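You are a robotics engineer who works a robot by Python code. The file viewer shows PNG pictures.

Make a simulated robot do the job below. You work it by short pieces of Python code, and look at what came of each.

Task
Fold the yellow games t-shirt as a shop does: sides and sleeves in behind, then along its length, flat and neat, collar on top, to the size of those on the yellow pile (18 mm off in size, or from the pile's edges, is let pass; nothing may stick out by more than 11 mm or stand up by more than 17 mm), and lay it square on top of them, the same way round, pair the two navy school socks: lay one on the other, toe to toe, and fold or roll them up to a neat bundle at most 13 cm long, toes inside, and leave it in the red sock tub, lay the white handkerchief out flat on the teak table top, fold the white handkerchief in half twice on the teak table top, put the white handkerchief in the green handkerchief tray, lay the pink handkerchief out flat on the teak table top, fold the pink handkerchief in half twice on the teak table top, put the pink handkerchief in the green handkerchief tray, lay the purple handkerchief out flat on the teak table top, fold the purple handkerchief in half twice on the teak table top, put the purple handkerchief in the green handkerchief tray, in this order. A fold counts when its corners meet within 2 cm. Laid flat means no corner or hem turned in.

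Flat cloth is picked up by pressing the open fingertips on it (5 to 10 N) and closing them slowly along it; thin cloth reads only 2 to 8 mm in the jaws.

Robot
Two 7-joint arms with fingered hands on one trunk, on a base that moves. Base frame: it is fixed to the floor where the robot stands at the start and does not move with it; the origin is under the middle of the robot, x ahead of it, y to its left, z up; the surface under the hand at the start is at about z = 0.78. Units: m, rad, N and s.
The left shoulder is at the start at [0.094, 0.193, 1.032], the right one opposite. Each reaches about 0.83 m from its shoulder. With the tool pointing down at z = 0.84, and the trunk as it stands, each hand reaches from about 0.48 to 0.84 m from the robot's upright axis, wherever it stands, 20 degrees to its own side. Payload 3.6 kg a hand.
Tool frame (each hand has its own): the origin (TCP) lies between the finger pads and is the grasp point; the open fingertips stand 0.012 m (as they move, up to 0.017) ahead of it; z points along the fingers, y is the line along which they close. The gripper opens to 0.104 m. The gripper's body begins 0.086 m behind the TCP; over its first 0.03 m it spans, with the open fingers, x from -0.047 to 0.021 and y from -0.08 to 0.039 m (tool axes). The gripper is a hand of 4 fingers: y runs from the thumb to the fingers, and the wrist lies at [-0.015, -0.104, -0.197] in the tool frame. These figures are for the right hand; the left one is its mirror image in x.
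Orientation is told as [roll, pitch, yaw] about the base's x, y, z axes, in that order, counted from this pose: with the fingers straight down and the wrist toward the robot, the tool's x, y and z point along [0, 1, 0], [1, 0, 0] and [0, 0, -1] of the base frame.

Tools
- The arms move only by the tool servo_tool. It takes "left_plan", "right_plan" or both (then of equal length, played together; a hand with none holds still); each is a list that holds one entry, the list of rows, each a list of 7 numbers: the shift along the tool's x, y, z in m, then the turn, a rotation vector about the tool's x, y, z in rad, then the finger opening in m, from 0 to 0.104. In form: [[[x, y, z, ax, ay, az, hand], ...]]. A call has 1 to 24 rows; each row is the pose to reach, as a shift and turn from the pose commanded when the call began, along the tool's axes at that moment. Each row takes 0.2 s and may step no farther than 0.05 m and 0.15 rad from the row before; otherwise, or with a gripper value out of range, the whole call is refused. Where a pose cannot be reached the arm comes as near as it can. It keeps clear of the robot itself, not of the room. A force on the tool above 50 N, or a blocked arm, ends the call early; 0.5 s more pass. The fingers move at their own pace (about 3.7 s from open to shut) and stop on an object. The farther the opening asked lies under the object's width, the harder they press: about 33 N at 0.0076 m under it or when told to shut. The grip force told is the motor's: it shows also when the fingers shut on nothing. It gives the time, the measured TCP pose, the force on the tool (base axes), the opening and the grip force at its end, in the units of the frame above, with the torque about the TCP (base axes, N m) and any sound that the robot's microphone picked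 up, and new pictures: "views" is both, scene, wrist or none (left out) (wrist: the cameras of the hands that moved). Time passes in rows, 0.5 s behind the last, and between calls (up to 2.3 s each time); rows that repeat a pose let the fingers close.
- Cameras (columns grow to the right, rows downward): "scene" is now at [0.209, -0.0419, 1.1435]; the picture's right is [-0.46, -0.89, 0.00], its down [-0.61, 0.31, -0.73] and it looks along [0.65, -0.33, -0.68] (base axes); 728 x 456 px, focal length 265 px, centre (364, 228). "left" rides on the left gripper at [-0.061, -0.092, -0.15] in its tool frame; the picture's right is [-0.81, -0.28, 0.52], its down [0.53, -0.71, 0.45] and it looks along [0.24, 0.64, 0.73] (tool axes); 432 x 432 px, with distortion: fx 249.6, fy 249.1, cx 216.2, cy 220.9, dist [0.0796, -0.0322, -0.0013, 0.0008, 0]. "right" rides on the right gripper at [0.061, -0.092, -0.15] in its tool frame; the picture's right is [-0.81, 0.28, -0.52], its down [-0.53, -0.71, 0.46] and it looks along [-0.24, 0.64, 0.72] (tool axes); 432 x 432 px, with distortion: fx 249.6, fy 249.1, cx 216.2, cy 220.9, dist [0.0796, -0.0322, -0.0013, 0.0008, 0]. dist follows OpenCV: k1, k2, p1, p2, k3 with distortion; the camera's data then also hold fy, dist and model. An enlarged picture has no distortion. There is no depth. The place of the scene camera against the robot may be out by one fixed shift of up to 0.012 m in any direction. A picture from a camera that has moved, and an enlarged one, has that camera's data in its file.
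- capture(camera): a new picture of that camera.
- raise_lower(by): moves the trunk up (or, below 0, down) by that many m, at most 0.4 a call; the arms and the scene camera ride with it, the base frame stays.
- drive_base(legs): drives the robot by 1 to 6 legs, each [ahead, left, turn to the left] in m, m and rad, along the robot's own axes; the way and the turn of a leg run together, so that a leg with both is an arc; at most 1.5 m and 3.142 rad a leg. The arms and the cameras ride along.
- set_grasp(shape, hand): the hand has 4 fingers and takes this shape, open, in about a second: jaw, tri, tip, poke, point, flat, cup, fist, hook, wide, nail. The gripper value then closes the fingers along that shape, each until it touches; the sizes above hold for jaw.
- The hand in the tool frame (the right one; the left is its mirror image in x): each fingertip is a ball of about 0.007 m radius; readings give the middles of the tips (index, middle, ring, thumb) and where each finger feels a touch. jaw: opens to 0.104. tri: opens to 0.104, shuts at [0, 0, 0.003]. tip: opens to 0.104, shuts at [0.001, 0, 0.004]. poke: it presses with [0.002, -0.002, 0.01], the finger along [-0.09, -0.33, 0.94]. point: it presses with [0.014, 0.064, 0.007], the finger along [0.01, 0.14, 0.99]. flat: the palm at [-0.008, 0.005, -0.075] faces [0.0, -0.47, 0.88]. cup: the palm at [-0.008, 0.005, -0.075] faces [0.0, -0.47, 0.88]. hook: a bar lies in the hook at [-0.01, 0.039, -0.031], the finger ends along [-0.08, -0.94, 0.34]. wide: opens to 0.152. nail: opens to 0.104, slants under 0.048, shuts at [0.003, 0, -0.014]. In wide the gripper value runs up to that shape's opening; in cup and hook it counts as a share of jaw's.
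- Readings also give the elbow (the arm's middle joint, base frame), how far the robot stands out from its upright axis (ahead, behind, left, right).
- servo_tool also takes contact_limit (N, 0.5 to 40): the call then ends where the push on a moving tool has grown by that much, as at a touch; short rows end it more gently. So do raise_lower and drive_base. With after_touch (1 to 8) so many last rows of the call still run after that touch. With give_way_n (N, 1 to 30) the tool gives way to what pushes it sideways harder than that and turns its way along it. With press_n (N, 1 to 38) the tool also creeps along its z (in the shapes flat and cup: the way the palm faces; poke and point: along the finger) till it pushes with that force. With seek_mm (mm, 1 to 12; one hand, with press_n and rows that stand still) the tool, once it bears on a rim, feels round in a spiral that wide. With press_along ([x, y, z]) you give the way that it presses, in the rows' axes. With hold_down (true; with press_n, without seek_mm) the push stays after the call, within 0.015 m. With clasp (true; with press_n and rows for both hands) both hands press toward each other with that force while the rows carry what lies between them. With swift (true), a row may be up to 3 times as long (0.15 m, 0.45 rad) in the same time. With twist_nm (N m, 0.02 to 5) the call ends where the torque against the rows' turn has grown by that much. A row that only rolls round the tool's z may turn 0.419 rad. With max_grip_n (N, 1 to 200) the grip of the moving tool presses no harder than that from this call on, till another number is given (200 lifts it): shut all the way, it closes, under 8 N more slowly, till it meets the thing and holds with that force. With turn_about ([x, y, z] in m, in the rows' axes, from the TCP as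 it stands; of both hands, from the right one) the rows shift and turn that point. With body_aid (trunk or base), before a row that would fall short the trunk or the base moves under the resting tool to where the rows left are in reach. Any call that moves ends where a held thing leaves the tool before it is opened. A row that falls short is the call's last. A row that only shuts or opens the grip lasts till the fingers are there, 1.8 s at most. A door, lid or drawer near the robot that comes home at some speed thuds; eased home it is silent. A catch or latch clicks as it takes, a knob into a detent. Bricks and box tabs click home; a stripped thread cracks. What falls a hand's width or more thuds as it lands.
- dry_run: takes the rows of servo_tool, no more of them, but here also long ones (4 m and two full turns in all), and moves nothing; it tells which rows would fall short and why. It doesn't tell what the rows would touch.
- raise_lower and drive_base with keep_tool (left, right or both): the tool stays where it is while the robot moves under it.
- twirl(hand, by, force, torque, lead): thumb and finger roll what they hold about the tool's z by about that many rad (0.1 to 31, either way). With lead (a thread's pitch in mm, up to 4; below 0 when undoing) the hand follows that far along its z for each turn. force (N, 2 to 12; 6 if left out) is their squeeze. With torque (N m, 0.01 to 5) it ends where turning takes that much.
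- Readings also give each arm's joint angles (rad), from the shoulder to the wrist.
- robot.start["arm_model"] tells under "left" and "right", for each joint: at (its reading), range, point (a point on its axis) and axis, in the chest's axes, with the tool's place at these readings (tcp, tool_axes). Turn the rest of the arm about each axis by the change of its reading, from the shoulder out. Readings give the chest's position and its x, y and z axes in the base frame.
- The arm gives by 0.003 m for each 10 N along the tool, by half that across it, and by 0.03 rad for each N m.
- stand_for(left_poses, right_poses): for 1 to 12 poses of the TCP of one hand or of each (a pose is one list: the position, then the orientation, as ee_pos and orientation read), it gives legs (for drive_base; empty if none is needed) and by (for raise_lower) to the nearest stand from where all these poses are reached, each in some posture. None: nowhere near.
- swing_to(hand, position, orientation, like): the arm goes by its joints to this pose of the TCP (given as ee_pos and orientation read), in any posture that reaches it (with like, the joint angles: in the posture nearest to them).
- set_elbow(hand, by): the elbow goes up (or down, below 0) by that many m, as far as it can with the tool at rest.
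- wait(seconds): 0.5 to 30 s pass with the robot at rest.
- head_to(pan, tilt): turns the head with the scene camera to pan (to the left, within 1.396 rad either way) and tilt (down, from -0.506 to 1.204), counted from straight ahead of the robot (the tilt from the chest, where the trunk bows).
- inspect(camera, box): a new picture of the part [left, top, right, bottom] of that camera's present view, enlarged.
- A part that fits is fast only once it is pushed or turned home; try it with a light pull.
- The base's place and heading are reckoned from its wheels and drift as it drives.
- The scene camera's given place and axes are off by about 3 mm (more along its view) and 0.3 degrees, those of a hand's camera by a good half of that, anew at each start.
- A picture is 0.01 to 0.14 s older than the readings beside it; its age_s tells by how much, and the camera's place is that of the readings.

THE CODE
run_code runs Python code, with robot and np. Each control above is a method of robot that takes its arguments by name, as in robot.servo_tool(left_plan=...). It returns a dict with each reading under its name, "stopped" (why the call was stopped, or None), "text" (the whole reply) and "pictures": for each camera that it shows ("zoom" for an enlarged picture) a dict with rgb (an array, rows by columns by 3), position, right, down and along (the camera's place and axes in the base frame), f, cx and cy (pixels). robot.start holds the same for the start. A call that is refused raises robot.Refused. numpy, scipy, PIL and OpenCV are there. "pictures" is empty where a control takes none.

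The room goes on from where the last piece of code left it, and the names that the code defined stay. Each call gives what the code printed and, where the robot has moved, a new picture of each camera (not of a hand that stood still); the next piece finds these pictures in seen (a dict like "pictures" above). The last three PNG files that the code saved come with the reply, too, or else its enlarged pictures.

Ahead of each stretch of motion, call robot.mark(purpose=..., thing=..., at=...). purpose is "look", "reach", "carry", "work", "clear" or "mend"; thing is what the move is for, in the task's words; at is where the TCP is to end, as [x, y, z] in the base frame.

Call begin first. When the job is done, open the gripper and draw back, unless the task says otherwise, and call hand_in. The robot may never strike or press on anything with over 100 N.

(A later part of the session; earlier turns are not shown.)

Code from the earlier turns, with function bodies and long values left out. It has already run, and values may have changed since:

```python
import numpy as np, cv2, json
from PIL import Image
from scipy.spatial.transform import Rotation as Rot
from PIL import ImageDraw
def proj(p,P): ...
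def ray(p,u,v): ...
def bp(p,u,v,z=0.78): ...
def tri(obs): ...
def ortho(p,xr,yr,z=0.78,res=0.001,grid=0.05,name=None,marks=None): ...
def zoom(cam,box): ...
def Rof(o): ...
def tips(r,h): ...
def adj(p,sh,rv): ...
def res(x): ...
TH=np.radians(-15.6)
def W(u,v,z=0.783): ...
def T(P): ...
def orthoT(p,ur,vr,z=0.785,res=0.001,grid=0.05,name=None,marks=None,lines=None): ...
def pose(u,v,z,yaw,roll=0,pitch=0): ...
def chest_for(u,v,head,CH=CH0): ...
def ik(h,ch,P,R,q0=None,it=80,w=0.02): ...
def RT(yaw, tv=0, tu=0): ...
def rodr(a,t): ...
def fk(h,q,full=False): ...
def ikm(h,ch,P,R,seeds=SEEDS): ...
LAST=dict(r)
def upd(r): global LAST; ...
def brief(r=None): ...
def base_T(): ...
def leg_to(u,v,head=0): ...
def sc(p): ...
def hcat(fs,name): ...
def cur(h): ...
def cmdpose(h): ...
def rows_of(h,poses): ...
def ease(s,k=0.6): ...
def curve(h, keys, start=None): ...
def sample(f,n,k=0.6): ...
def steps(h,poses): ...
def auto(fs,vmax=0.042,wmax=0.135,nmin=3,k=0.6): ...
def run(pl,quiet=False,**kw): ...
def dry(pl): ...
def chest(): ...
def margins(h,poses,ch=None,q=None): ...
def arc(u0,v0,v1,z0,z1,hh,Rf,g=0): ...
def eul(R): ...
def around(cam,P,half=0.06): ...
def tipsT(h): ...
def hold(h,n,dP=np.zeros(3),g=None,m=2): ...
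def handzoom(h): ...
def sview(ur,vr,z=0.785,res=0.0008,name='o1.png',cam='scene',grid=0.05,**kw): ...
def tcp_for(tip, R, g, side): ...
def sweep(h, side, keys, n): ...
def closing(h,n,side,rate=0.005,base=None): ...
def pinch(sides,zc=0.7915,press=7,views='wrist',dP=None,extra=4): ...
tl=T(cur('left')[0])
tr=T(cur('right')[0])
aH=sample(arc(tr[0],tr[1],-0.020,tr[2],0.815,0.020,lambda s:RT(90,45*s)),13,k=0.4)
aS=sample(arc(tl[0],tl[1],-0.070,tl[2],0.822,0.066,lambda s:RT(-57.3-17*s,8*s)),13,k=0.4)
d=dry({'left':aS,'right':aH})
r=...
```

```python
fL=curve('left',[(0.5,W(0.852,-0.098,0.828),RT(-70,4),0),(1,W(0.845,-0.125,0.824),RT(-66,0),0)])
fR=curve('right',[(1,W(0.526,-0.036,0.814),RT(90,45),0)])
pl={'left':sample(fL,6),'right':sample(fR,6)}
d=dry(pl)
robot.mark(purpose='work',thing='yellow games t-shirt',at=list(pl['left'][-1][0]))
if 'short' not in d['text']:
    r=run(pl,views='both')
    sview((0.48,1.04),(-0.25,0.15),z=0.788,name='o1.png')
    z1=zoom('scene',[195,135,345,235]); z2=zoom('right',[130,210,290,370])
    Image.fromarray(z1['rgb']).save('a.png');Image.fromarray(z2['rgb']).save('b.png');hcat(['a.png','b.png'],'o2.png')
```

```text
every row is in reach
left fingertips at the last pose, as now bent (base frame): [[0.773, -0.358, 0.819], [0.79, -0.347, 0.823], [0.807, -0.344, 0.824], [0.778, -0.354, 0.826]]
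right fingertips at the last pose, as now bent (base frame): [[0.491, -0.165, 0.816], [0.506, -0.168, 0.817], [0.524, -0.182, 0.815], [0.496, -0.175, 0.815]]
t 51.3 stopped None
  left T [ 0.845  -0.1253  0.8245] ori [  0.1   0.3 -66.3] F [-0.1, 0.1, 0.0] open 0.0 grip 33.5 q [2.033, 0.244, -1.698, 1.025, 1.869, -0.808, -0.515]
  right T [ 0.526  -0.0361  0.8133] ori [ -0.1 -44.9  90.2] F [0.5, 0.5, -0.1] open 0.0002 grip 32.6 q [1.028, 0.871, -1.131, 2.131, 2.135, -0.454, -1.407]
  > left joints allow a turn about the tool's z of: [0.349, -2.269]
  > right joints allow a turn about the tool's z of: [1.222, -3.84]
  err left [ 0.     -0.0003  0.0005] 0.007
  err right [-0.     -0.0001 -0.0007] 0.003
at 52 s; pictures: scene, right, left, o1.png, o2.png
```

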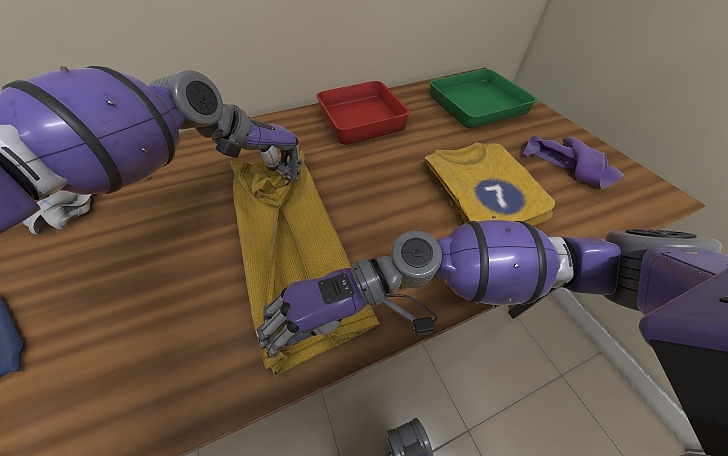

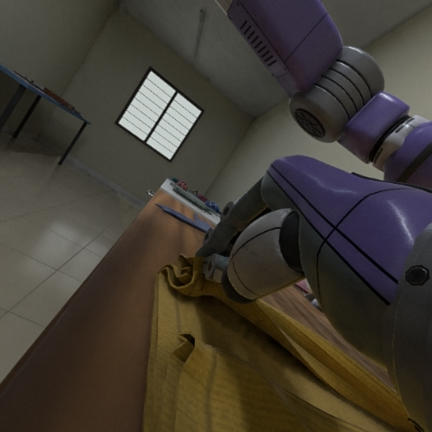

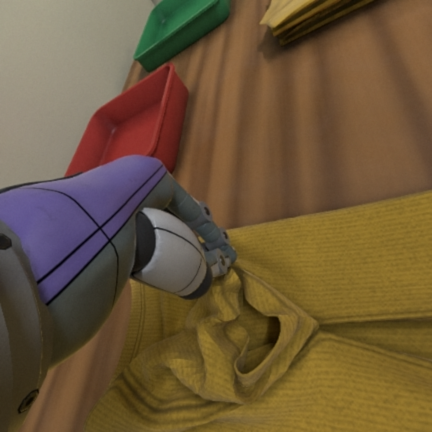

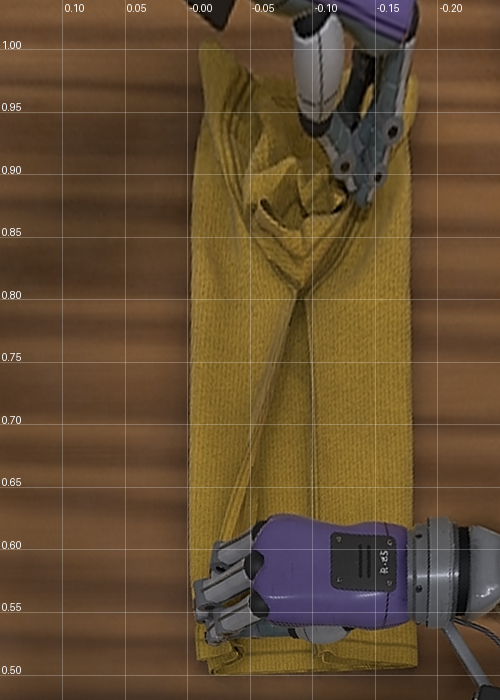

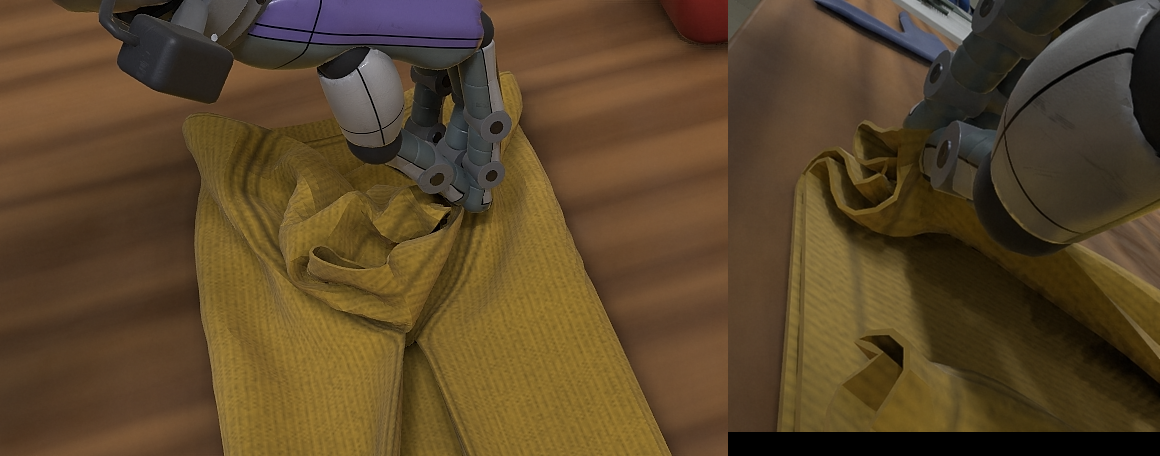

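```python
fL=curve('left',[(0.25,W(0.848,-0.075,0.865),RT(-66),0),(0.5,W(0.85,-0.012,0.886),RT(-62),0),(0.75,W(0.853,-0.06,0.866),RT(-66),0),(1,W(0.855,-0.095,0.824),RT(-68),0)])
fR=curve('right',[(0.25,W(0.526,-0.008,0.822),RT(90,35),0),(0.5,W(0.526,0.022,0.817),RT(90,22),0),(1,W(0.526,0.006,0.816),RT(90,32),0)])
pl={'left':sample(fL,14,0.3),'right':sample(fR,14,0.3)}
d=dry(pl)
robot.mark(purpose='mend',thing='yellow games t-shirt',at=list(pl['left'][-1][0]))
def zz(*specs,name='o2.png'):
    fs=[]
    for i,(c,b) in enumerate(specs):
        Image.fromarray(zoom(c,b)['rgb']).save('t%d.png'%i); fs.append('t%d.png'%i)
    hcat(fs,name)
if 'short' not in d['text']:
    r=run(pl,views='both')
    sview((0.48,1.04),(-0.25,0.15),z=0.788,name='o1.png')
    zz(('scene',[195,135,345,235]),('right',[130,210,290,370]))
```

```text
every row is in reach
left fingertips at the last pose, as now bent (base frame): [[0.791, -0.332, 0.818], [0.808, -0.321, 0.822], [0.824, -0.319, 0.823], [0.795, -0.327, 0.825]]
right fingertips at the last pose, as now bent (base frame): [[0.503, -0.124, 0.816], [0.518, -0.127, 0.817], [0.536, -0.141, 0.818], [0.507, -0.135, 0.818]]
t 56.6 stopped None
  left T [ 0.8547 -0.0943  0.8233] ori [ -0.1  -0.2 -67.8] F [-0.3, 0.2, 0.2] open 0.0 grip 32.9 q [1.993, 0.29, -1.62, 0.979, 1.89, -0.869, -0.649]
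  right T [0.5262 0.006  0.8164] ori [ -0.2 -32.   89.7] F [0.5, -0.2, -0.2] open 0.0001 grip 33.7 q [1.457, 0.756, -1.511, 2.211, 1.244, -0.351, -0.333]
  > left joints allow a turn about the tool's z of: [0.349, -2.269]
  > right joints allow a turn about the tool's z of: [2.269, 0.0]
  err left [-0.0003  0.0007 -0.0007] 0.005
  err right [0.0002 0.     0.0004] 0.008
at 58 s; pictures: scene, right, left, o1.png, o2.png
```

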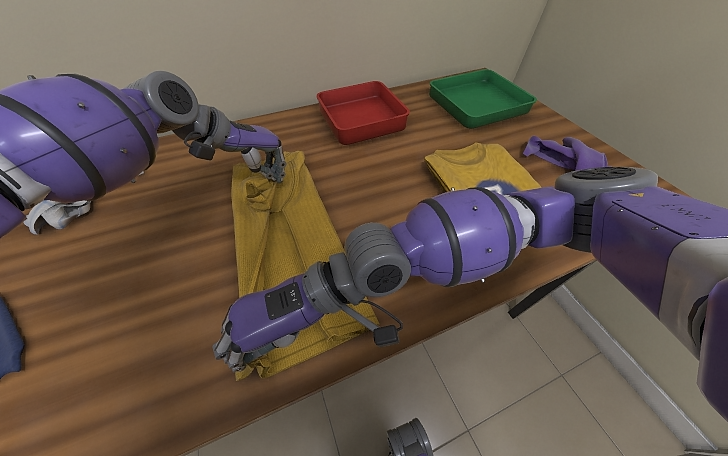

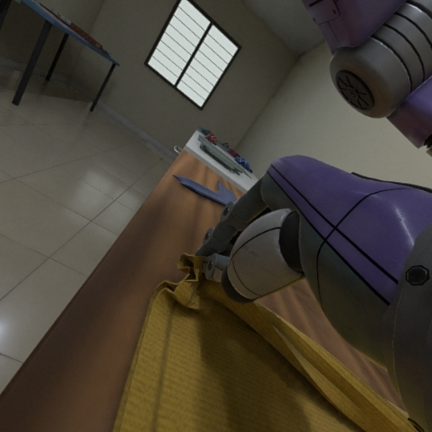

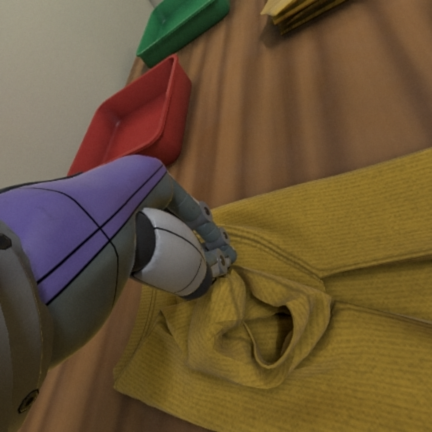

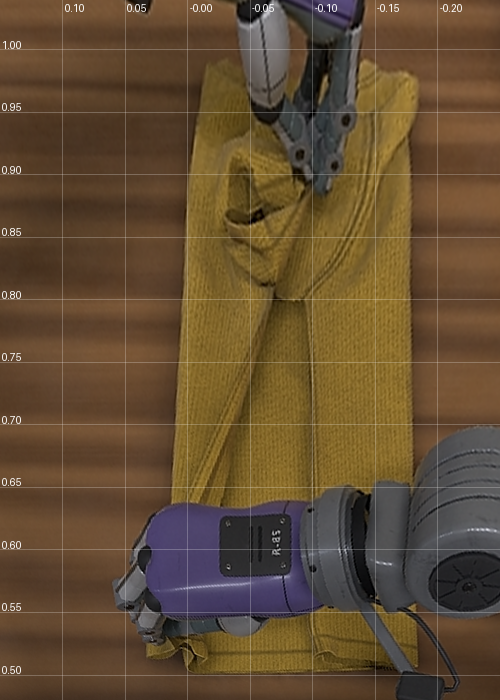

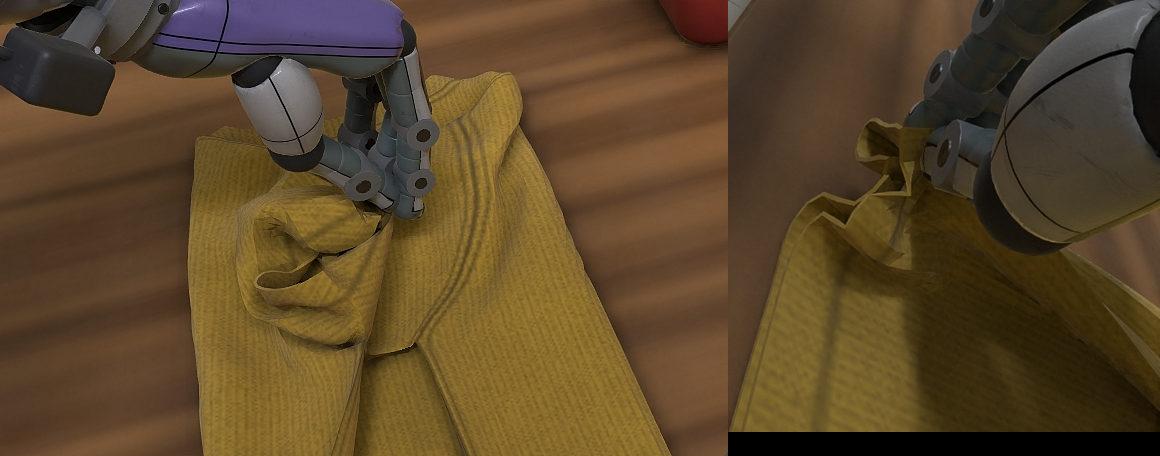

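```python
fL=curve('left',[(0.25,W(0.852,-0.05,0.885),RT(-64),0),(0.5,W(0.85,0.035,0.905),RT(-58),0),(0.75,W(0.856,-0.04,0.876),RT(-64),0),(1,W(0.860,-0.088,0.824),RT(-68),0)])
pl={'left':sample(fL,14,0.3)}
print(steps('left',pl['left']))
d=dry(pl)
robot.mark(purpose='mend',thing='yellow games t-shirt',at=list(pl['left'][-1][0]))
if 'short' not in d['text']:
    r=run(pl,views='both')
    sview((0.48,1.04),(-0.25,0.15),z=0.788,name='o1.png')
    zz(('scene',[195,135,345,235]),('left',[100,220,312,432]))
```

```text
(np.float64(0.03660284764572403), np.float64(0.03492535365167392))
every row is in reach
left fingertips at the last pose, as now bent (base frame): [[0.797, -0.327, 0.819], [0.814, -0.316, 0.823], [0.831, -0.314, 0.824], [0.802, -0.322, 0.826]]
t 63.4 stopped None
  left T [ 0.8595 -0.0882  0.824 ] ori [ -0.1   0.  -68. ] F [-0.5, 0.2, 0.1] open 0.0 grip 33.1 q [1.99, 0.283, -1.607, 0.942, 1.901, -0.89, -0.684]
  right T [0.5261 0.0062 0.8165] ori [ -0.2 -32.   89.8] F [0.5, 0.0, 0.0] open 0.0001 grip 32.6 q [1.457, 0.754, -1.511, 2.211, 1.243, -0.351, -0.332]
  > left joints allow a turn about the tool's z of: [0.349, -2.269]
  err left [-0.0005 -0.0002  0.    ] 0.002
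at 63 s; pictures: scene, left, o1.png, o2.png
```

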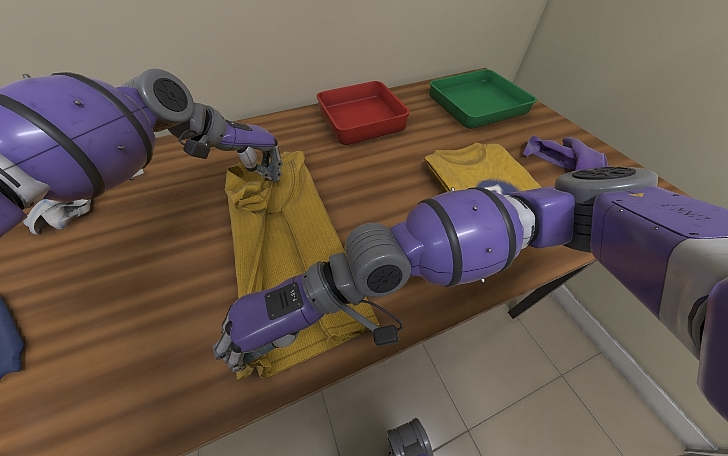

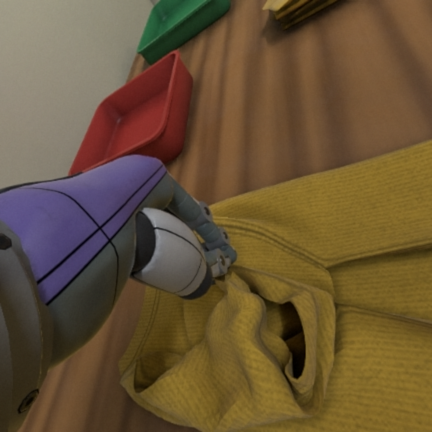

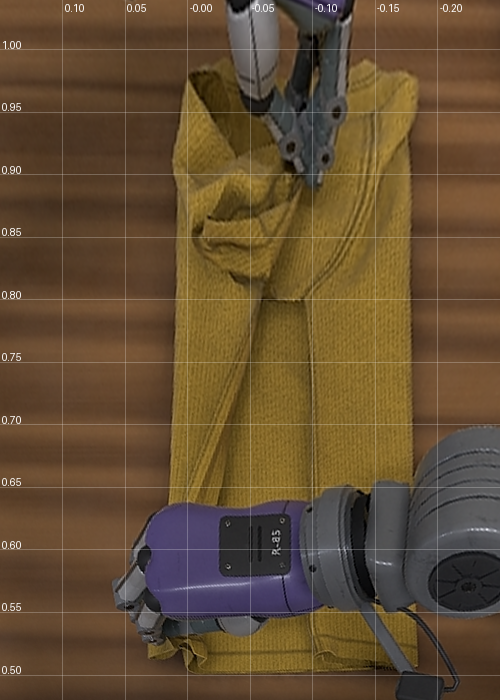

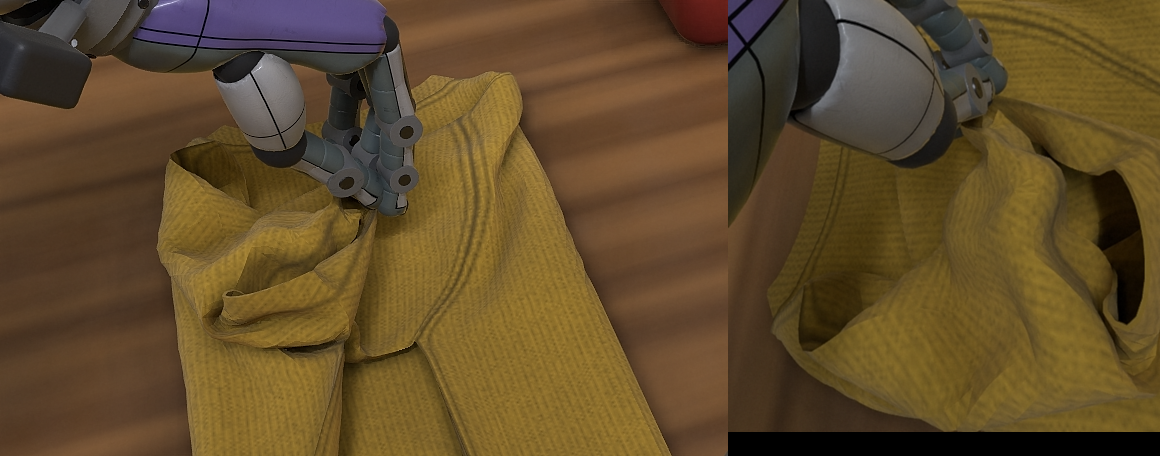

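```python
sR=sweep('right',+1,[(2/14,0.526,0.014,0.816,RT(90,30),0.013),(6/14,0.526,0.002,0.805,RT(90,15),0.033),(11/14,0.526,-0.068,0.801,RT(90,3),0.04),(1,0.526,-0.09,0.83,RT(90,10),0.04)],14)
fR=curve('right',[(1,W(0.54,-0.17,0.89),RT(80,10),0.04)],start=sR[-1])
sR=sR+sample(fR,10,0.3)
fL=curve('left',[(4/24,W(0.86,-0.092,0.824),RT(-68),0.025),(7/24,W(0.86,-0.085,0.855),RT(-68),0.025),(10/24,W(0.855,-0.01,0.856),RT(-72),0.014),(12/24,W(0.853,0.018,0.832),RT(-75),0.014),(14/24,W(0.855,0.0,0.809),RT(-75),0.014),
   (21/24,W(0.875,-0.135,0.808),RT(-68),0.014),(1,W(0.878,-0.155,0.85),RT(-66),0.014)])
sL=[fL((i+1)/24) for i in range(24)]; sL=[(p,R,max(g,0.013)) for p,R,g in sL]
pl={'left':sL,'right':sR}; print(steps('left',sL),steps('right',sR))
d=dry(pl)
robot.mark(purpose='work',thing='yellow games t-shirt',at=list(sL[-1][0]))
if 'short' not in d['text']:
    r=run(pl,views='both')
    sview((0.48,1.04),(-0.25,0.15),z=0.788,name='o1.png')
    zz(('scene',[195,135,345,235]),('left',[100,220,312,432]))
```

```text
(np.float64(0.03132218392791697), np.float64(0.026179938779915028)) (np.float64(0.018022551120547726), np.float64(0.06544984694978744))
every row is in reach
left fingertips at the last pose, as now bent (base frame): [[0.798, -0.396, 0.845], [0.814, -0.385, 0.849], [0.831, -0.382, 0.85], [0.802, -0.392, 0.852]]
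right fingertips at the last pose, as now bent (base frame): [[0.471, -0.296, 0.887], [0.485, -0.303, 0.886], [0.5, -0.32, 0.889], [0.474, -0.307, 0.891]]
t 68.7 stopped None
  left T [ 0.8783 -0.155   0.8499] ori [  0.2   0.1 -66.2] F [-0.1, -0.1, 0.0] open 0.0131 grip 0.0 q [2.046, 0.035, -1.63, 0.654, 1.955, -0.925, -0.681]
  right T [ 0.5404 -0.17    0.8897] ori [ 1.5 -9.9 79.9] F [-0.3, 0.2, -0.1] open 0.0398 grip 0.1 q [1.759, 1.262, -1.344, 2.471, 1.635, -0.785, -0.291]
  > left joints allow a turn about the tool's z of: [0.0, -1.745]
  > right joints allow a turn about the tool's z of: [0.0, -3.491]
  err left [ 0.0003 -0.     -0.0001] 0.006
  err right [ 0.0004 -0.     -0.0003] 0.005
at 69 s; pictures: scene, right, left, o1.png, o2.png
```

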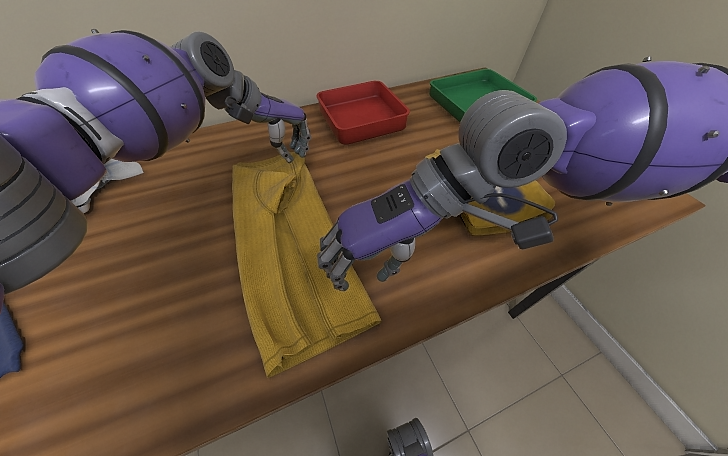

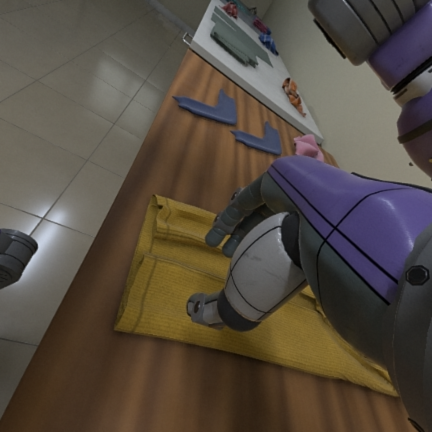

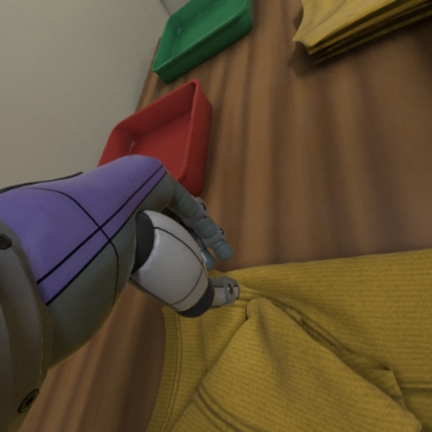

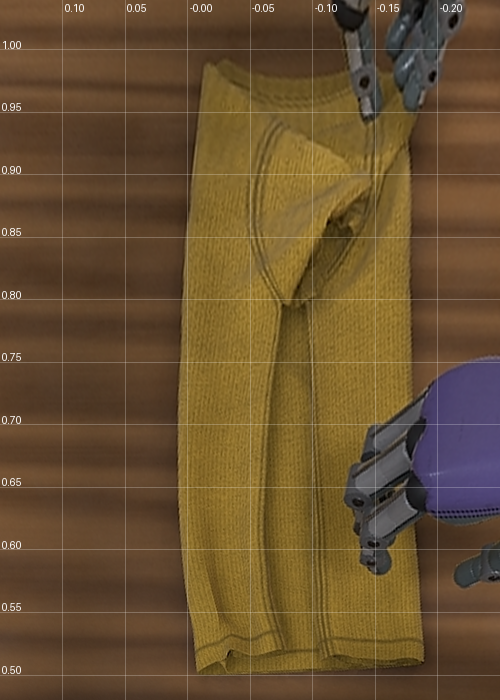

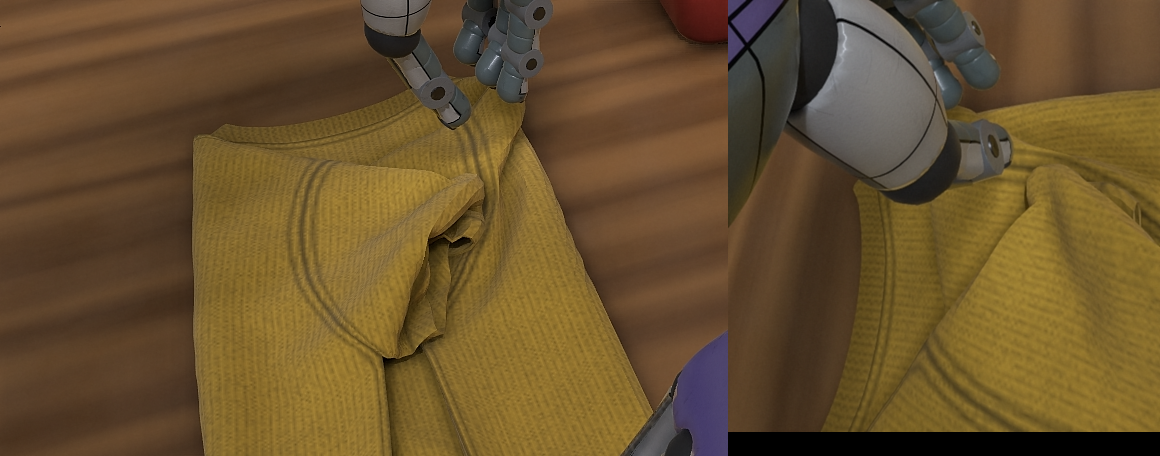

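```python
brief()
A1=sc(zoom('scene',[195,135,345,235])); A2=zoom('left',[140,240,432,432]); A3=zoom('right',[90,170,290,370])
```

```text
t 68.7 stopped None
  left T [ 0.8783 -0.155   0.8499] ori [  0.2   0.1 -66.2] F [-0.1, -0.1, 0.0] open 0.0131 grip 0.0 q [2.046, 0.035, -1.63, 0.654, 1.955, -0.925, -0.681]
  right T [ 0.5404 -0.17    0.8897] ori [ 1.5 -9.9 79.9] F [-0.3, 0.2, -0.1] open 0.0398 grip 0.1 q [1.759, 1.262, -1.344, 2.471, 1.635, -0.785, -0.291]
  > left joints allow a turn about the tool's z of: [0.0, -1.745]
  > right joints allow a turn about the tool's z of: [0.0, -3.491]
at 69 s; pictures: 093_zoom.png, 094_zoom.png, 095_zoom.png
```

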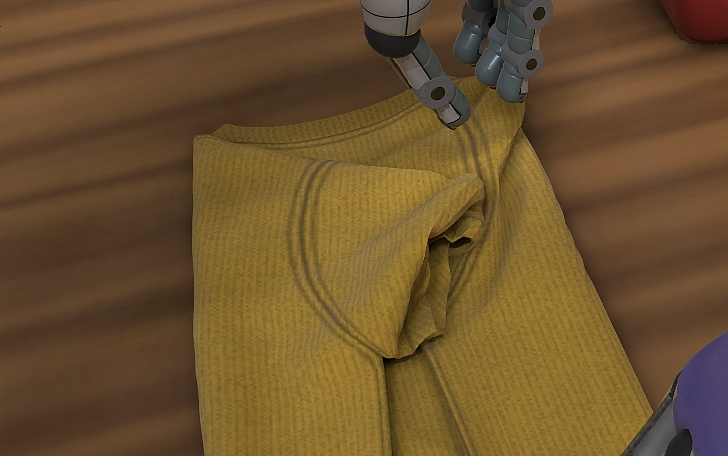

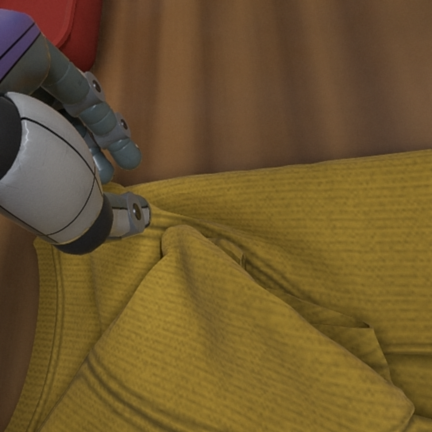

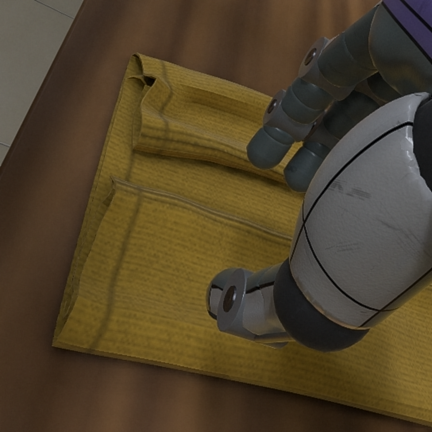

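```python
for k,a,b in [('tip',(478,178),(178,228)),('low',(398,358),(412,408)),('seam top',(325,162),(86,365)),('collarR',None,None)]:
    if a: X,e=tri([(A1,*a),(A2,*b)]); print(k,np.round(T(X),4),np.round(e,4))
ch=chest(); bu,bv,_=base_T(); print(bu,bv,T(ch[0]))
# reach of the right hand at 0.075 to its own side, by distance ahead
for yaw,tu in[(0,0),(20,0),(45,0),(60,0),(90,0),(0,-30),(20,-30),(45,-30),(0,-45),(0,30),(45,30),(90,-30)]:
    s='yaw %3d tu %3d:'%(yaw,tu)
    for a in np.arange(0.3,0.81,0.05):
        m=ikm('right',ch,W(bu+a,bv-0.075,0.80),RT(yaw,0,tu))[0]; s+=(' %.2f'%m if m>0 else '  -- ')
    print(s)
```

```text
tip [ 0.8661 -0.1425  0.8139] [0.0013 0.0013]
low [ 0.7838 -0.0811  0.7984] [0.0026 0.0026]
seam top [ 0.9233 -0.0765  0.8013] [0.0001 0.0001]
0.20917238772230495 -0.08726398005219416 [ 0.27147066 -0.08430161  1.1178    ]
yaw   0 tu   0:  --   --  0.08 0.24 0.41 0.61 0.77 0.87 0.76 0.55  -- 
yaw  20 tu   0:  --   --  0.07 0.24 0.42 0.62 0.84 0.94 0.80 0.54  -- 
yaw  45 tu   0:  --   --  0.15 0.33 0.52 0.73 0.97 0.94 0.75  --   -- 
yaw  60 tu   0:  --  0.06 0.23 0.41 0.62 0.84 1.03 0.88 0.54  --   -- 
yaw  90 tu   0: 0.07 0.24 0.43 0.63 0.86 0.86 0.77 0.46  --   --   -- 
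yaw   0 tu -30: 0.08 0.25 0.43 0.59 0.61 0.63 0.63 0.49  --   --   -- 
yaw  20 tu -30: 0.08 0.25 0.44 0.65 0.73 0.72 0.70 0.38  --   --   -- 
yaw  45 tu -30: 0.16 0.35 0.54 0.76 0.78 0.72 0.65  --   --   --   -- 
yaw   0 tu -45: 0.28 0.47 0.53 0.52 0.50 0.47 0.25  --   --   --   -- 
yaw   0 tu  30:  --   --  0.03 0.14 0.27 0.43 0.60 0.80 0.90 0.79 0.62
yaw  45 tu  30:  --   --   --  0.13 0.28 0.46 0.65 0.87 0.94 0.82 0.53
yaw  90 tu -30: 0.47 0.67 0.65 0.56 0.45 0.28  --   --   --   --   --
at 69 s; pictures: none, as the robot has not moved
```

```python
from scipy.ndimage import gaussian_filter, uniform_filter, median_filter
import matplotlib; matplotlib.use('Agg'); import matplotlib.pyplot as plt
def heightmap(pa,pb,ur,vr,zr,res=0.0005,dz=0.001,win=15,name='o1.png'):
    zs=np.arange(zr[0],zr[1],dz); C=[]
    for z in zs:
        a=orthoT(pa,ur,vr,z=z,res=res).astype(float).sum(-1); b=orthoT(pb,ur,vr,z=z,res=res).astype(float).sum(-1)
        m=uniform_filter(((a>0)&(b>0)).astype(float),win)>0.99
        a=np.log(a+5);b=np.log(b+5)
        a=gaussian_filter(a,0.8)-gaussian_filter(a,6); b=gaussian_filter(b,0.8)-gaussian_filter(b,6)
        s=win/2.
        c=gaussian_filter(a*b,s)/np.sqrt(gaussian_filter(a*a,s)*gaussian_filter(b*b,s)+1e-12); C.append(np.where(m,c,-1))
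    C=np.array(C); Hh=zs[C.argmax(0)]; Q=C.max(0); Hh=median_filter(Hh,7)
    fig,ax=plt.subplots(1,2,figsize=(12,6)); ext=[vr[1],vr[0],ur[0],ur[1]]
    ax[0].imshow(orthoT(pa,ur,vr,z=np.median(Hh[Q>0.4]),res=res),extent=ext)
    im=ax[1].imshow(np.where(Q>0.35,Hh,np.nan),extent=ext,cmap='turbo',vmin=zr[0],vmax=zr[1]); plt.colorbar(im); plt.tight_layout(); plt.savefig(name,dpi=90); plt.close()
    return Hh,Q
try:
    A2b=zoom('left',[150,250,330,430])
    Hh,Q=heightmap(A1,[A2,A2b],(0.76,0.99),(-0.2,0.02),(0.778,0.825))
except Exception as e: print(e)
```

```text
Traceback (most recent call last):
  File "code36", line 3, in <module>
    import matplotlib; matplotlib.use('Agg'); import matplotlib.pyplot as plt
    ^^^^^^^^^^^^^^^^^
ModuleNotFoundError: No module named 'matplotlib'
at 69 s; pictures: none, as the robot has not moved
```

```python
def heightmap(pa,pb,ur,vr,zr,res=0.0005,dz=0.001,win=15,name='o1.png',qmin=0.3):
    zs=np.arange(zr[0],zr[1],dz); C=[]
    for z in zs:
        a=orthoT(pa,ur,vr,z=z,res=res).astype(float).sum(-1); b=orthoT(pb,ur,vr,z=z,res=res).astype(float).sum(-1)
        m=uniform_filter(((a>0)&(b>0)).astype(float),win)>0.99
        a=np.log(a+5);b=np.log(b+5)
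        a=gaussian_filter(a,0.8)-gaussian_filter(a,6); b=gaussian_filter(b,0.8)-gaussian_filter(b,6)
        a=np.tanh(a/0.04);b=np.tanh(b/0.04)
        s=win/2.
        c=gaussian_filter(a*b,s)/np.sqrt(gaussian_filter(a*a,s)*gaussian_filter(b*b,s)+1e-12); C.append(np.where(m,c,-1))
    C=np.array(C); Hh=zs[C.argmax(0)]; Q=C.max(0); Hh=median_filter(Hh,7)
    orthoT(pa,ur,vr,z=float(np.median(Hh[Q>qmin])),res=res,name='a.png',grid=0.05)
    col=cv2.applyColorMap(np.uint8(np.clip((Hh-zr[0])/(zr[1]-zr[0]),0,1)*255),cv2.COLORMAP_TURBO)[...,::-1].copy(); col[Q<qmin]=0
    I=Image.fromarray(col); D=ImageDraw.Draw(I)
    for i in range(20,Hh.shape[0],40):
        for j in range(20,Hh.shape[1],40):
            if Q[i,j]>qmin: D.text((j-8,i-5),'%d'%round((Hh[i,j]-0.78)*1000),fill=(255,255,255),stroke_width=1,stroke_fill=(0,0,0))
    I.save('b.png'); hcat(['a.png','b.png'],name)
    return Hh,Q
A2b=zoom('left',[150,250,330,430])
Hh,Q=heightmap(A1,[A2,A2b],(0.76,0.99),(-0.2,0.02),(0.778,0.825))
```

```text
at 69 s; pictures: o1.png
```

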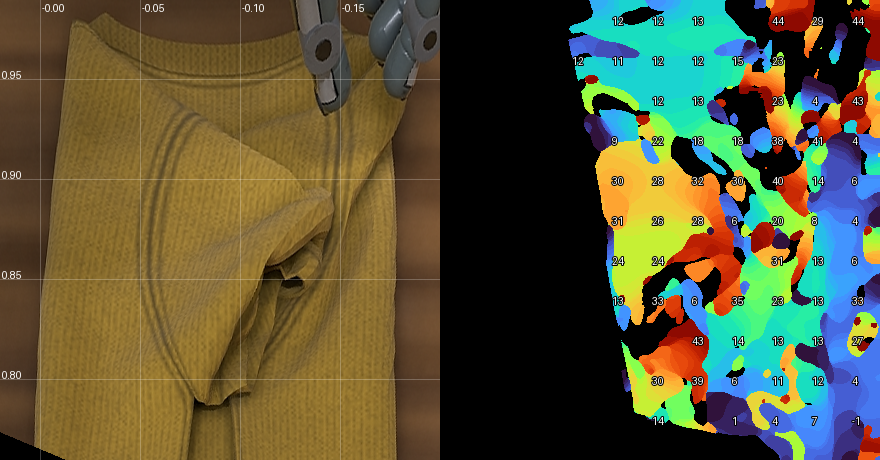

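```python
def RH(yaw,lean=0,roll=0):
    # yaw in table frame; lean>0: fingers point ahead along the hand's own heading (thumb lower); roll about the closing line
    R=Rof([0,0,np.radians(yaw)+TH]); return R@Rot.from_rotvec([-np.radians(lean),0,0]).as_matrix()@Rot.from_rotvec([0,np.radians(roll),0]).as_matrix()
print(np.round(T(RH(0,20)[:,2]),2))
def from_thumb(tu_,tv_,z,R,g): # TCP for a thumb-tip centre at that place
    return tcp_for(W(tu_,tv_,z),R,g,-1)
robot.mark(purpose='reach',thing='yellow games t-shirt',at=list(W(0.54,-0.15,0.80)))
r=upd(robot.drive_base(legs=[leg_to(0.05,-0.092)])); brief(r); print(base_T())
sview((0.45,1.04),(-0.25,0.15),z=0.786,name='o1.png')
```

```text
[ 0.34 -0.   -0.94]
t 70.6 stopped None
  left T [ 0.7232 -0.1608  0.8497] ori [  0.1   0.  -66.3] F [0.0, -0.3, -0.1] open 0.0131 grip 0.1 q [2.046, 0.033, -1.63, 0.654, 1.957, -0.925, -0.682]
  right T [ 0.3853 -0.1749  0.8898] ori [ 1.7 -9.9 79.7] F [0.1, -0.2, -0.1] open 0.0398 grip 0.1 q [1.759, 1.262, -1.342, 2.47, 1.641, -0.787, -0.293]
(np.float64(0.04869265093736422), np.float64(-0.08701083693823433), np.float64(-0.27093092512380507))
at 71 s; pictures: scene, right, left, o1.png
```

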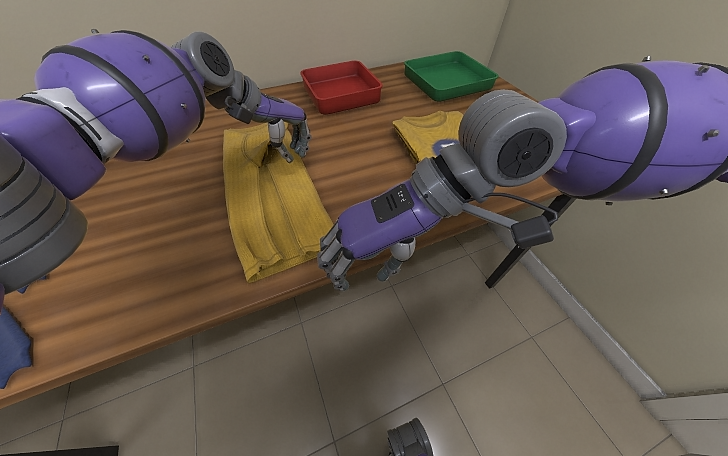

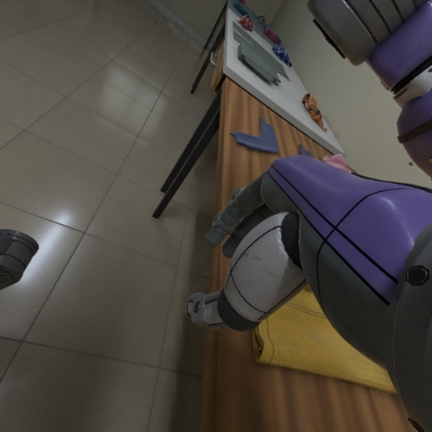

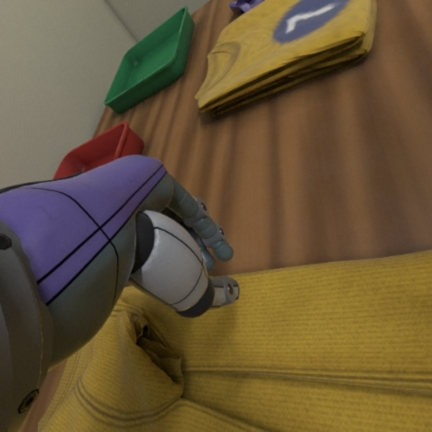

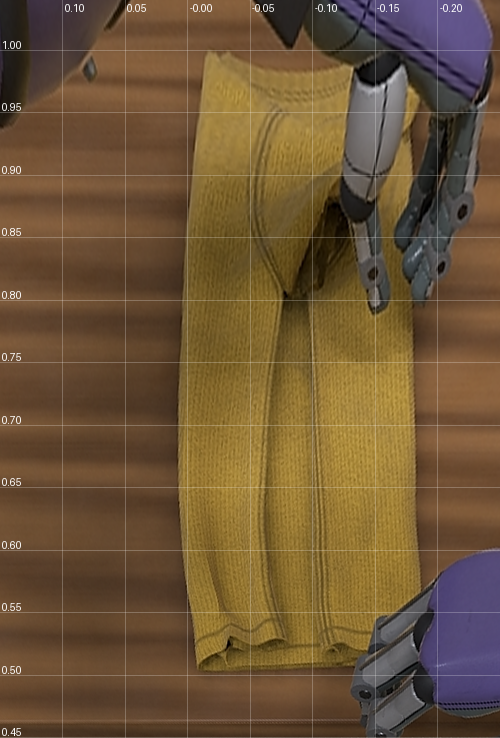

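```python
g=0.052
RL=RH(-20,3); RR=RH(20,3)
PL=from_thumb(0.508,-0.017,0.808,RL,g); PR=from_thumb(0.511,-0.176,0.808,RR,g)
fL=curve('left',[(0.6,PL+W(0.03,0.005,0.05),RH(-28,3),g),(1,PL,RL,g)])
fR=curve('right',[(0.6,PR+W(-0.03,-0.03,0.06),RH(32,3),g),(1,PR,RR,g)])
app=auto({'left':fL,'right':fR}); print(len(app['left']))
nx={'left':[(W(0.563,-0.036,0.795),RL,0),(W(0.58,-0.036,0.88),RH(-20,5),0),(W(0.66,-0.036,0.955),RH(-20,0),0)],'right':[(W(0.563,-0.157,0.795),RR,0),(W(0.58,-0.157,0.88),RH(20,5),0),(W(0.66,-0.157,0.955),RH(20,0),0)]}
d=dry({h:app[h]+nx[h] for h in app})
robot.mark(purpose='reach',thing='yellow games t-shirt',at=list(PR))
if 'short' not in d['text']:
    r=run(app,views='both')
    orthoT(r['pictures']['left'],(0.46,0.62),(-0.12,0.04),z=0.786,res=0.0004,grid=0.02,name='a.png',marks=tipsT('left'))
    orthoT(r['pictures']['right'],(0.46,0.62),(-0.24,-0.08),z=0.786,res=0.0004,grid=0.02,name='b.png',marks=tipsT('right'))
    hcat(['a.png','b.png'],'o1.png')
```

```text
14
every row is in reach
left fingertips at the last pose, as now bent (base frame): [[0.634, -0.225, 0.951], [0.644, -0.211, 0.951], [0.654, -0.199, 0.955], [0.614, -0.203, 0.952]]
right fingertips at the last pose, as now bent (base frame): [[0.62, -0.321, 0.951], [0.621, -0.338, 0.951], [0.623, -0.354, 0.955], [0.566, -0.331, 0.952]]
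t 73.7 stopped None
  left T [ 0.5389 -0.0284  0.814 ] ori [  0.1  -3.1 -20.1] F [-0.1, -0.1, 0.2] open 0.0496 grip 0.0 q [2.143, 0.742, -1.95, 2.187, 0.621, -1.058, 1.435]
  right T [ 0.5416 -0.1648  0.8131] ori [-0.2 -3.1 20.1] F [-0.3, -0.2, 0.1] open 0.0508 grip 0.1 q [1.662, 0.822, -1.396, 2.185, 0.606, -1.232, 1.07]
  > left joints allow a turn about the tool's z of: [0.698, -1.92]
  > right joints allow a turn about the tool's z of: [1.92, -3.84]
  err left [ 0.0001 -0.0002  0.0008] 0.003
  err right [-0.0002 -0.     -0.0001] 0.005
at 74 s; pictures: scene, right, left, o1.png
```

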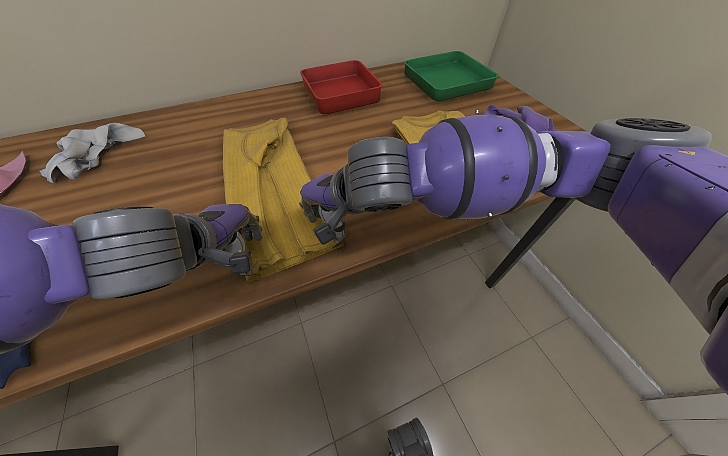

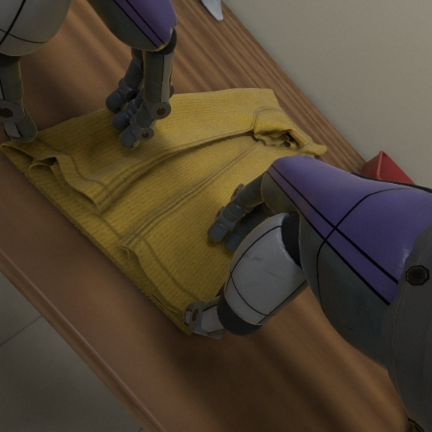

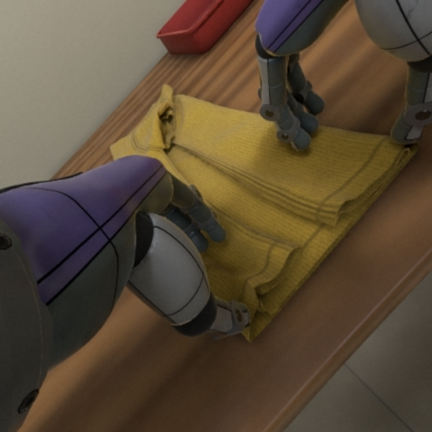

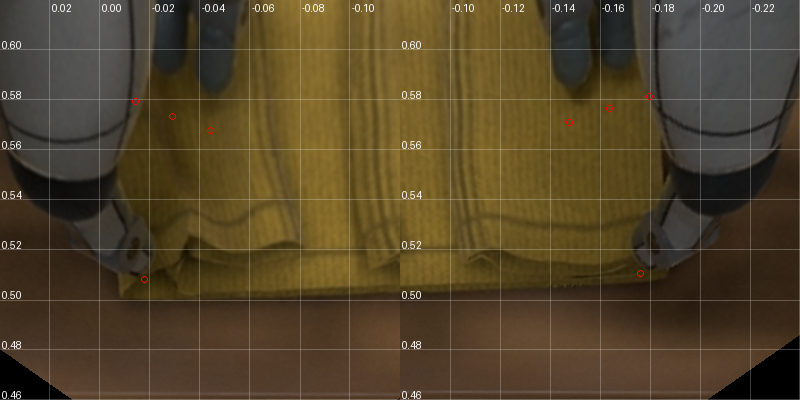

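```python
robot.mark(purpose='work',thing='yellow games t-shirt',at=list(W(0.563,-0.157,0.795)))
r=pinch({'left':+1,'right':+1},zc=0.7945,press=8,dP={'right':W(0.002,0,0)})
print(np.round(tipsT('left'),4),np.round(tipsT('right'),4))
sview((0.45,1.04),(-0.25,0.15),z=0.786,name='o1.png')
zz(('left',[150,100,432,382]),('right',[0,100,282,382]))
```

```text
t 78.0 stopped None
  left T [ 0.5582 -0.0352  0.7932] ori [  0.1  -3.5 -20.1] F [-0.3, 0.9, 8.7] open 0.007 grip 32.5 q [2.077, 0.698, -1.932, 2.08, 0.586, -1.014, 1.414]
  right T [ 0.5642 -0.1566  0.7932] ori [-0.2 -3.7 20.2] F [-0.3, 0.6, 8.6] open 0.007 grip 33.1 q [1.627, 0.766, -1.396, 2.07, 0.569, -1.171, 1.035]
  > left joints allow a turn about the tool's z of: [0.698, -2.094]
  > right joints allow a turn about the tool's z of: [2.094, -3.665]
  err left [-0.0002  0.0004 -0.0013] 0.007
  err right [ 0.0006  0.0008 -0.0013] 0.011
[[ 0.5666 -0.0458  0.7902]
 [ 0.5703 -0.0278  0.7909]
 [ 0.5732 -0.0102  0.793 ]
 [ 0.5528 -0.0377  0.7931]] [[ 0.5731 -0.1443  0.7904]
 [ 0.5778 -0.1619  0.7908]
 [ 0.5818 -0.1806  0.7938]
 [ 0.5613 -0.1558  0.7929]]
at 78 s; pictures: scene, right, left, o1.png, o2.png
```

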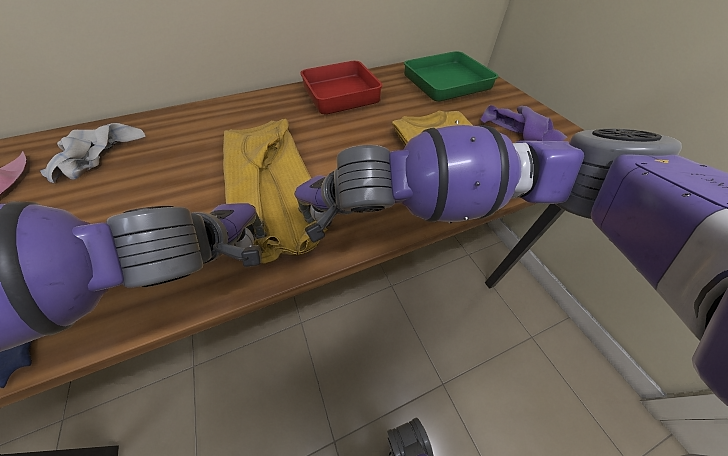

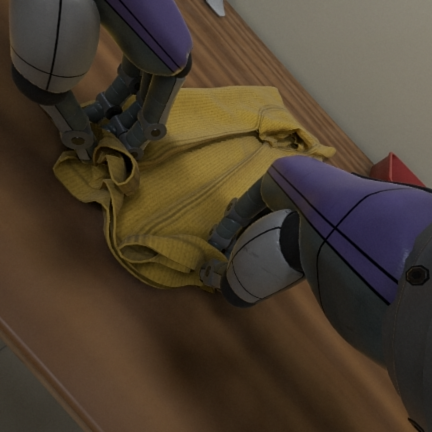

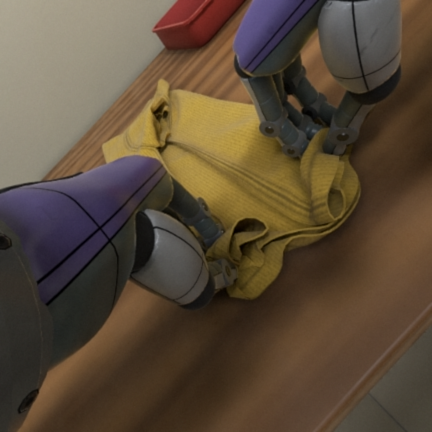

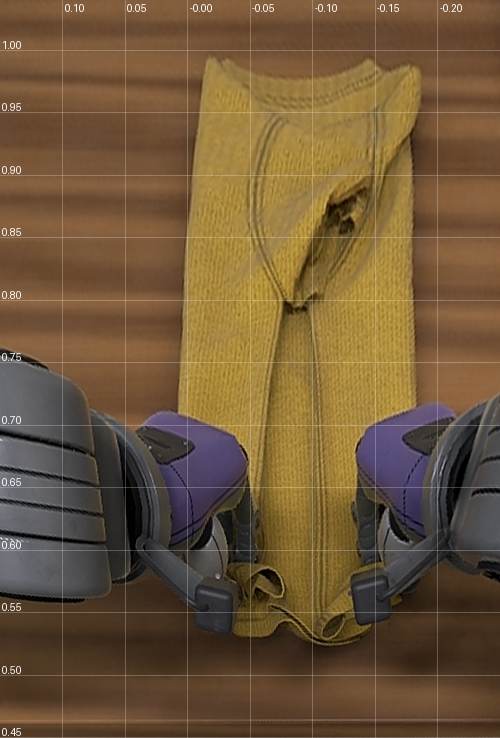

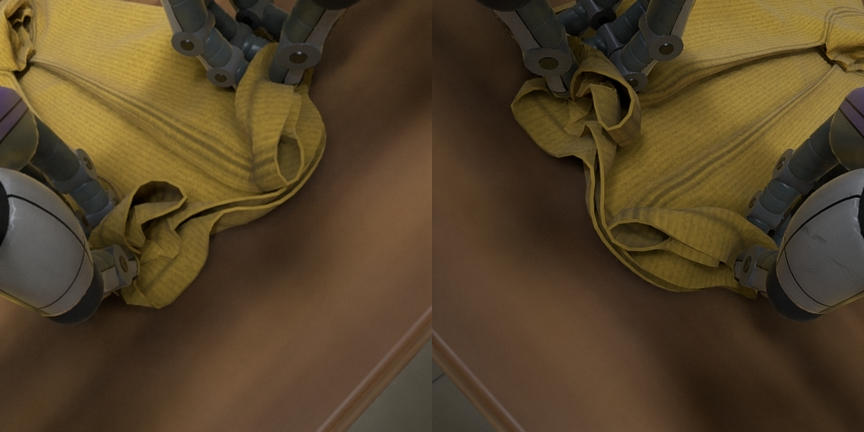

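```python
def fpath(h,v,yaw):
    t=T(cur(h)[0])
    return curve(h,[(0.3,W(t[0]+0.012,v,0.845),RH(yaw,3),0),(0.65,W(0.60,v,0.897),RH(yaw,2),0),(1,W(0.645,v,0.932),RH(yaw,0),0)])
pl={'left':sample(fpath('left',-0.033,-20),8,0.5),'right':sample(fpath('right',-0.159,20),8,0.5)}
robot.mark(purpose='work',thing='yellow games t-shirt',at=list(W(0.905,-0.159,0.835)))
r=run(pl,views='both')
```

```text
t 80.5 stopped None
  left T [ 0.6458 -0.0334  0.9296] ori [  0.1   0.2 -20.3] F [-0.2, -0.3, 0.1] open 0.0025 grip 33.4 q [2.372, 0.611, -1.815, 1.752, 1.23, -0.998, 0.941]
  right T [ 0.6461 -0.1595  0.9289] ori [ 0.   0.7 19.9] F [-0.1, 0.1, 0.0] open 0.0066 grip 33.1 q [1.943, 0.628, -1.243, 1.752, 1.031, -1.33, 0.735]
  > left joints allow a turn about the tool's z of: [1.92, -2.269]
  > right joints allow a turn about the tool's z of: [2.443, -1.92]
  err left [ 0.0008 -0.0004 -0.0024] 0.007
  err right [ 0.0011 -0.0005 -0.0031] 0.012
at 81 s; pictures: scene, right, left
```

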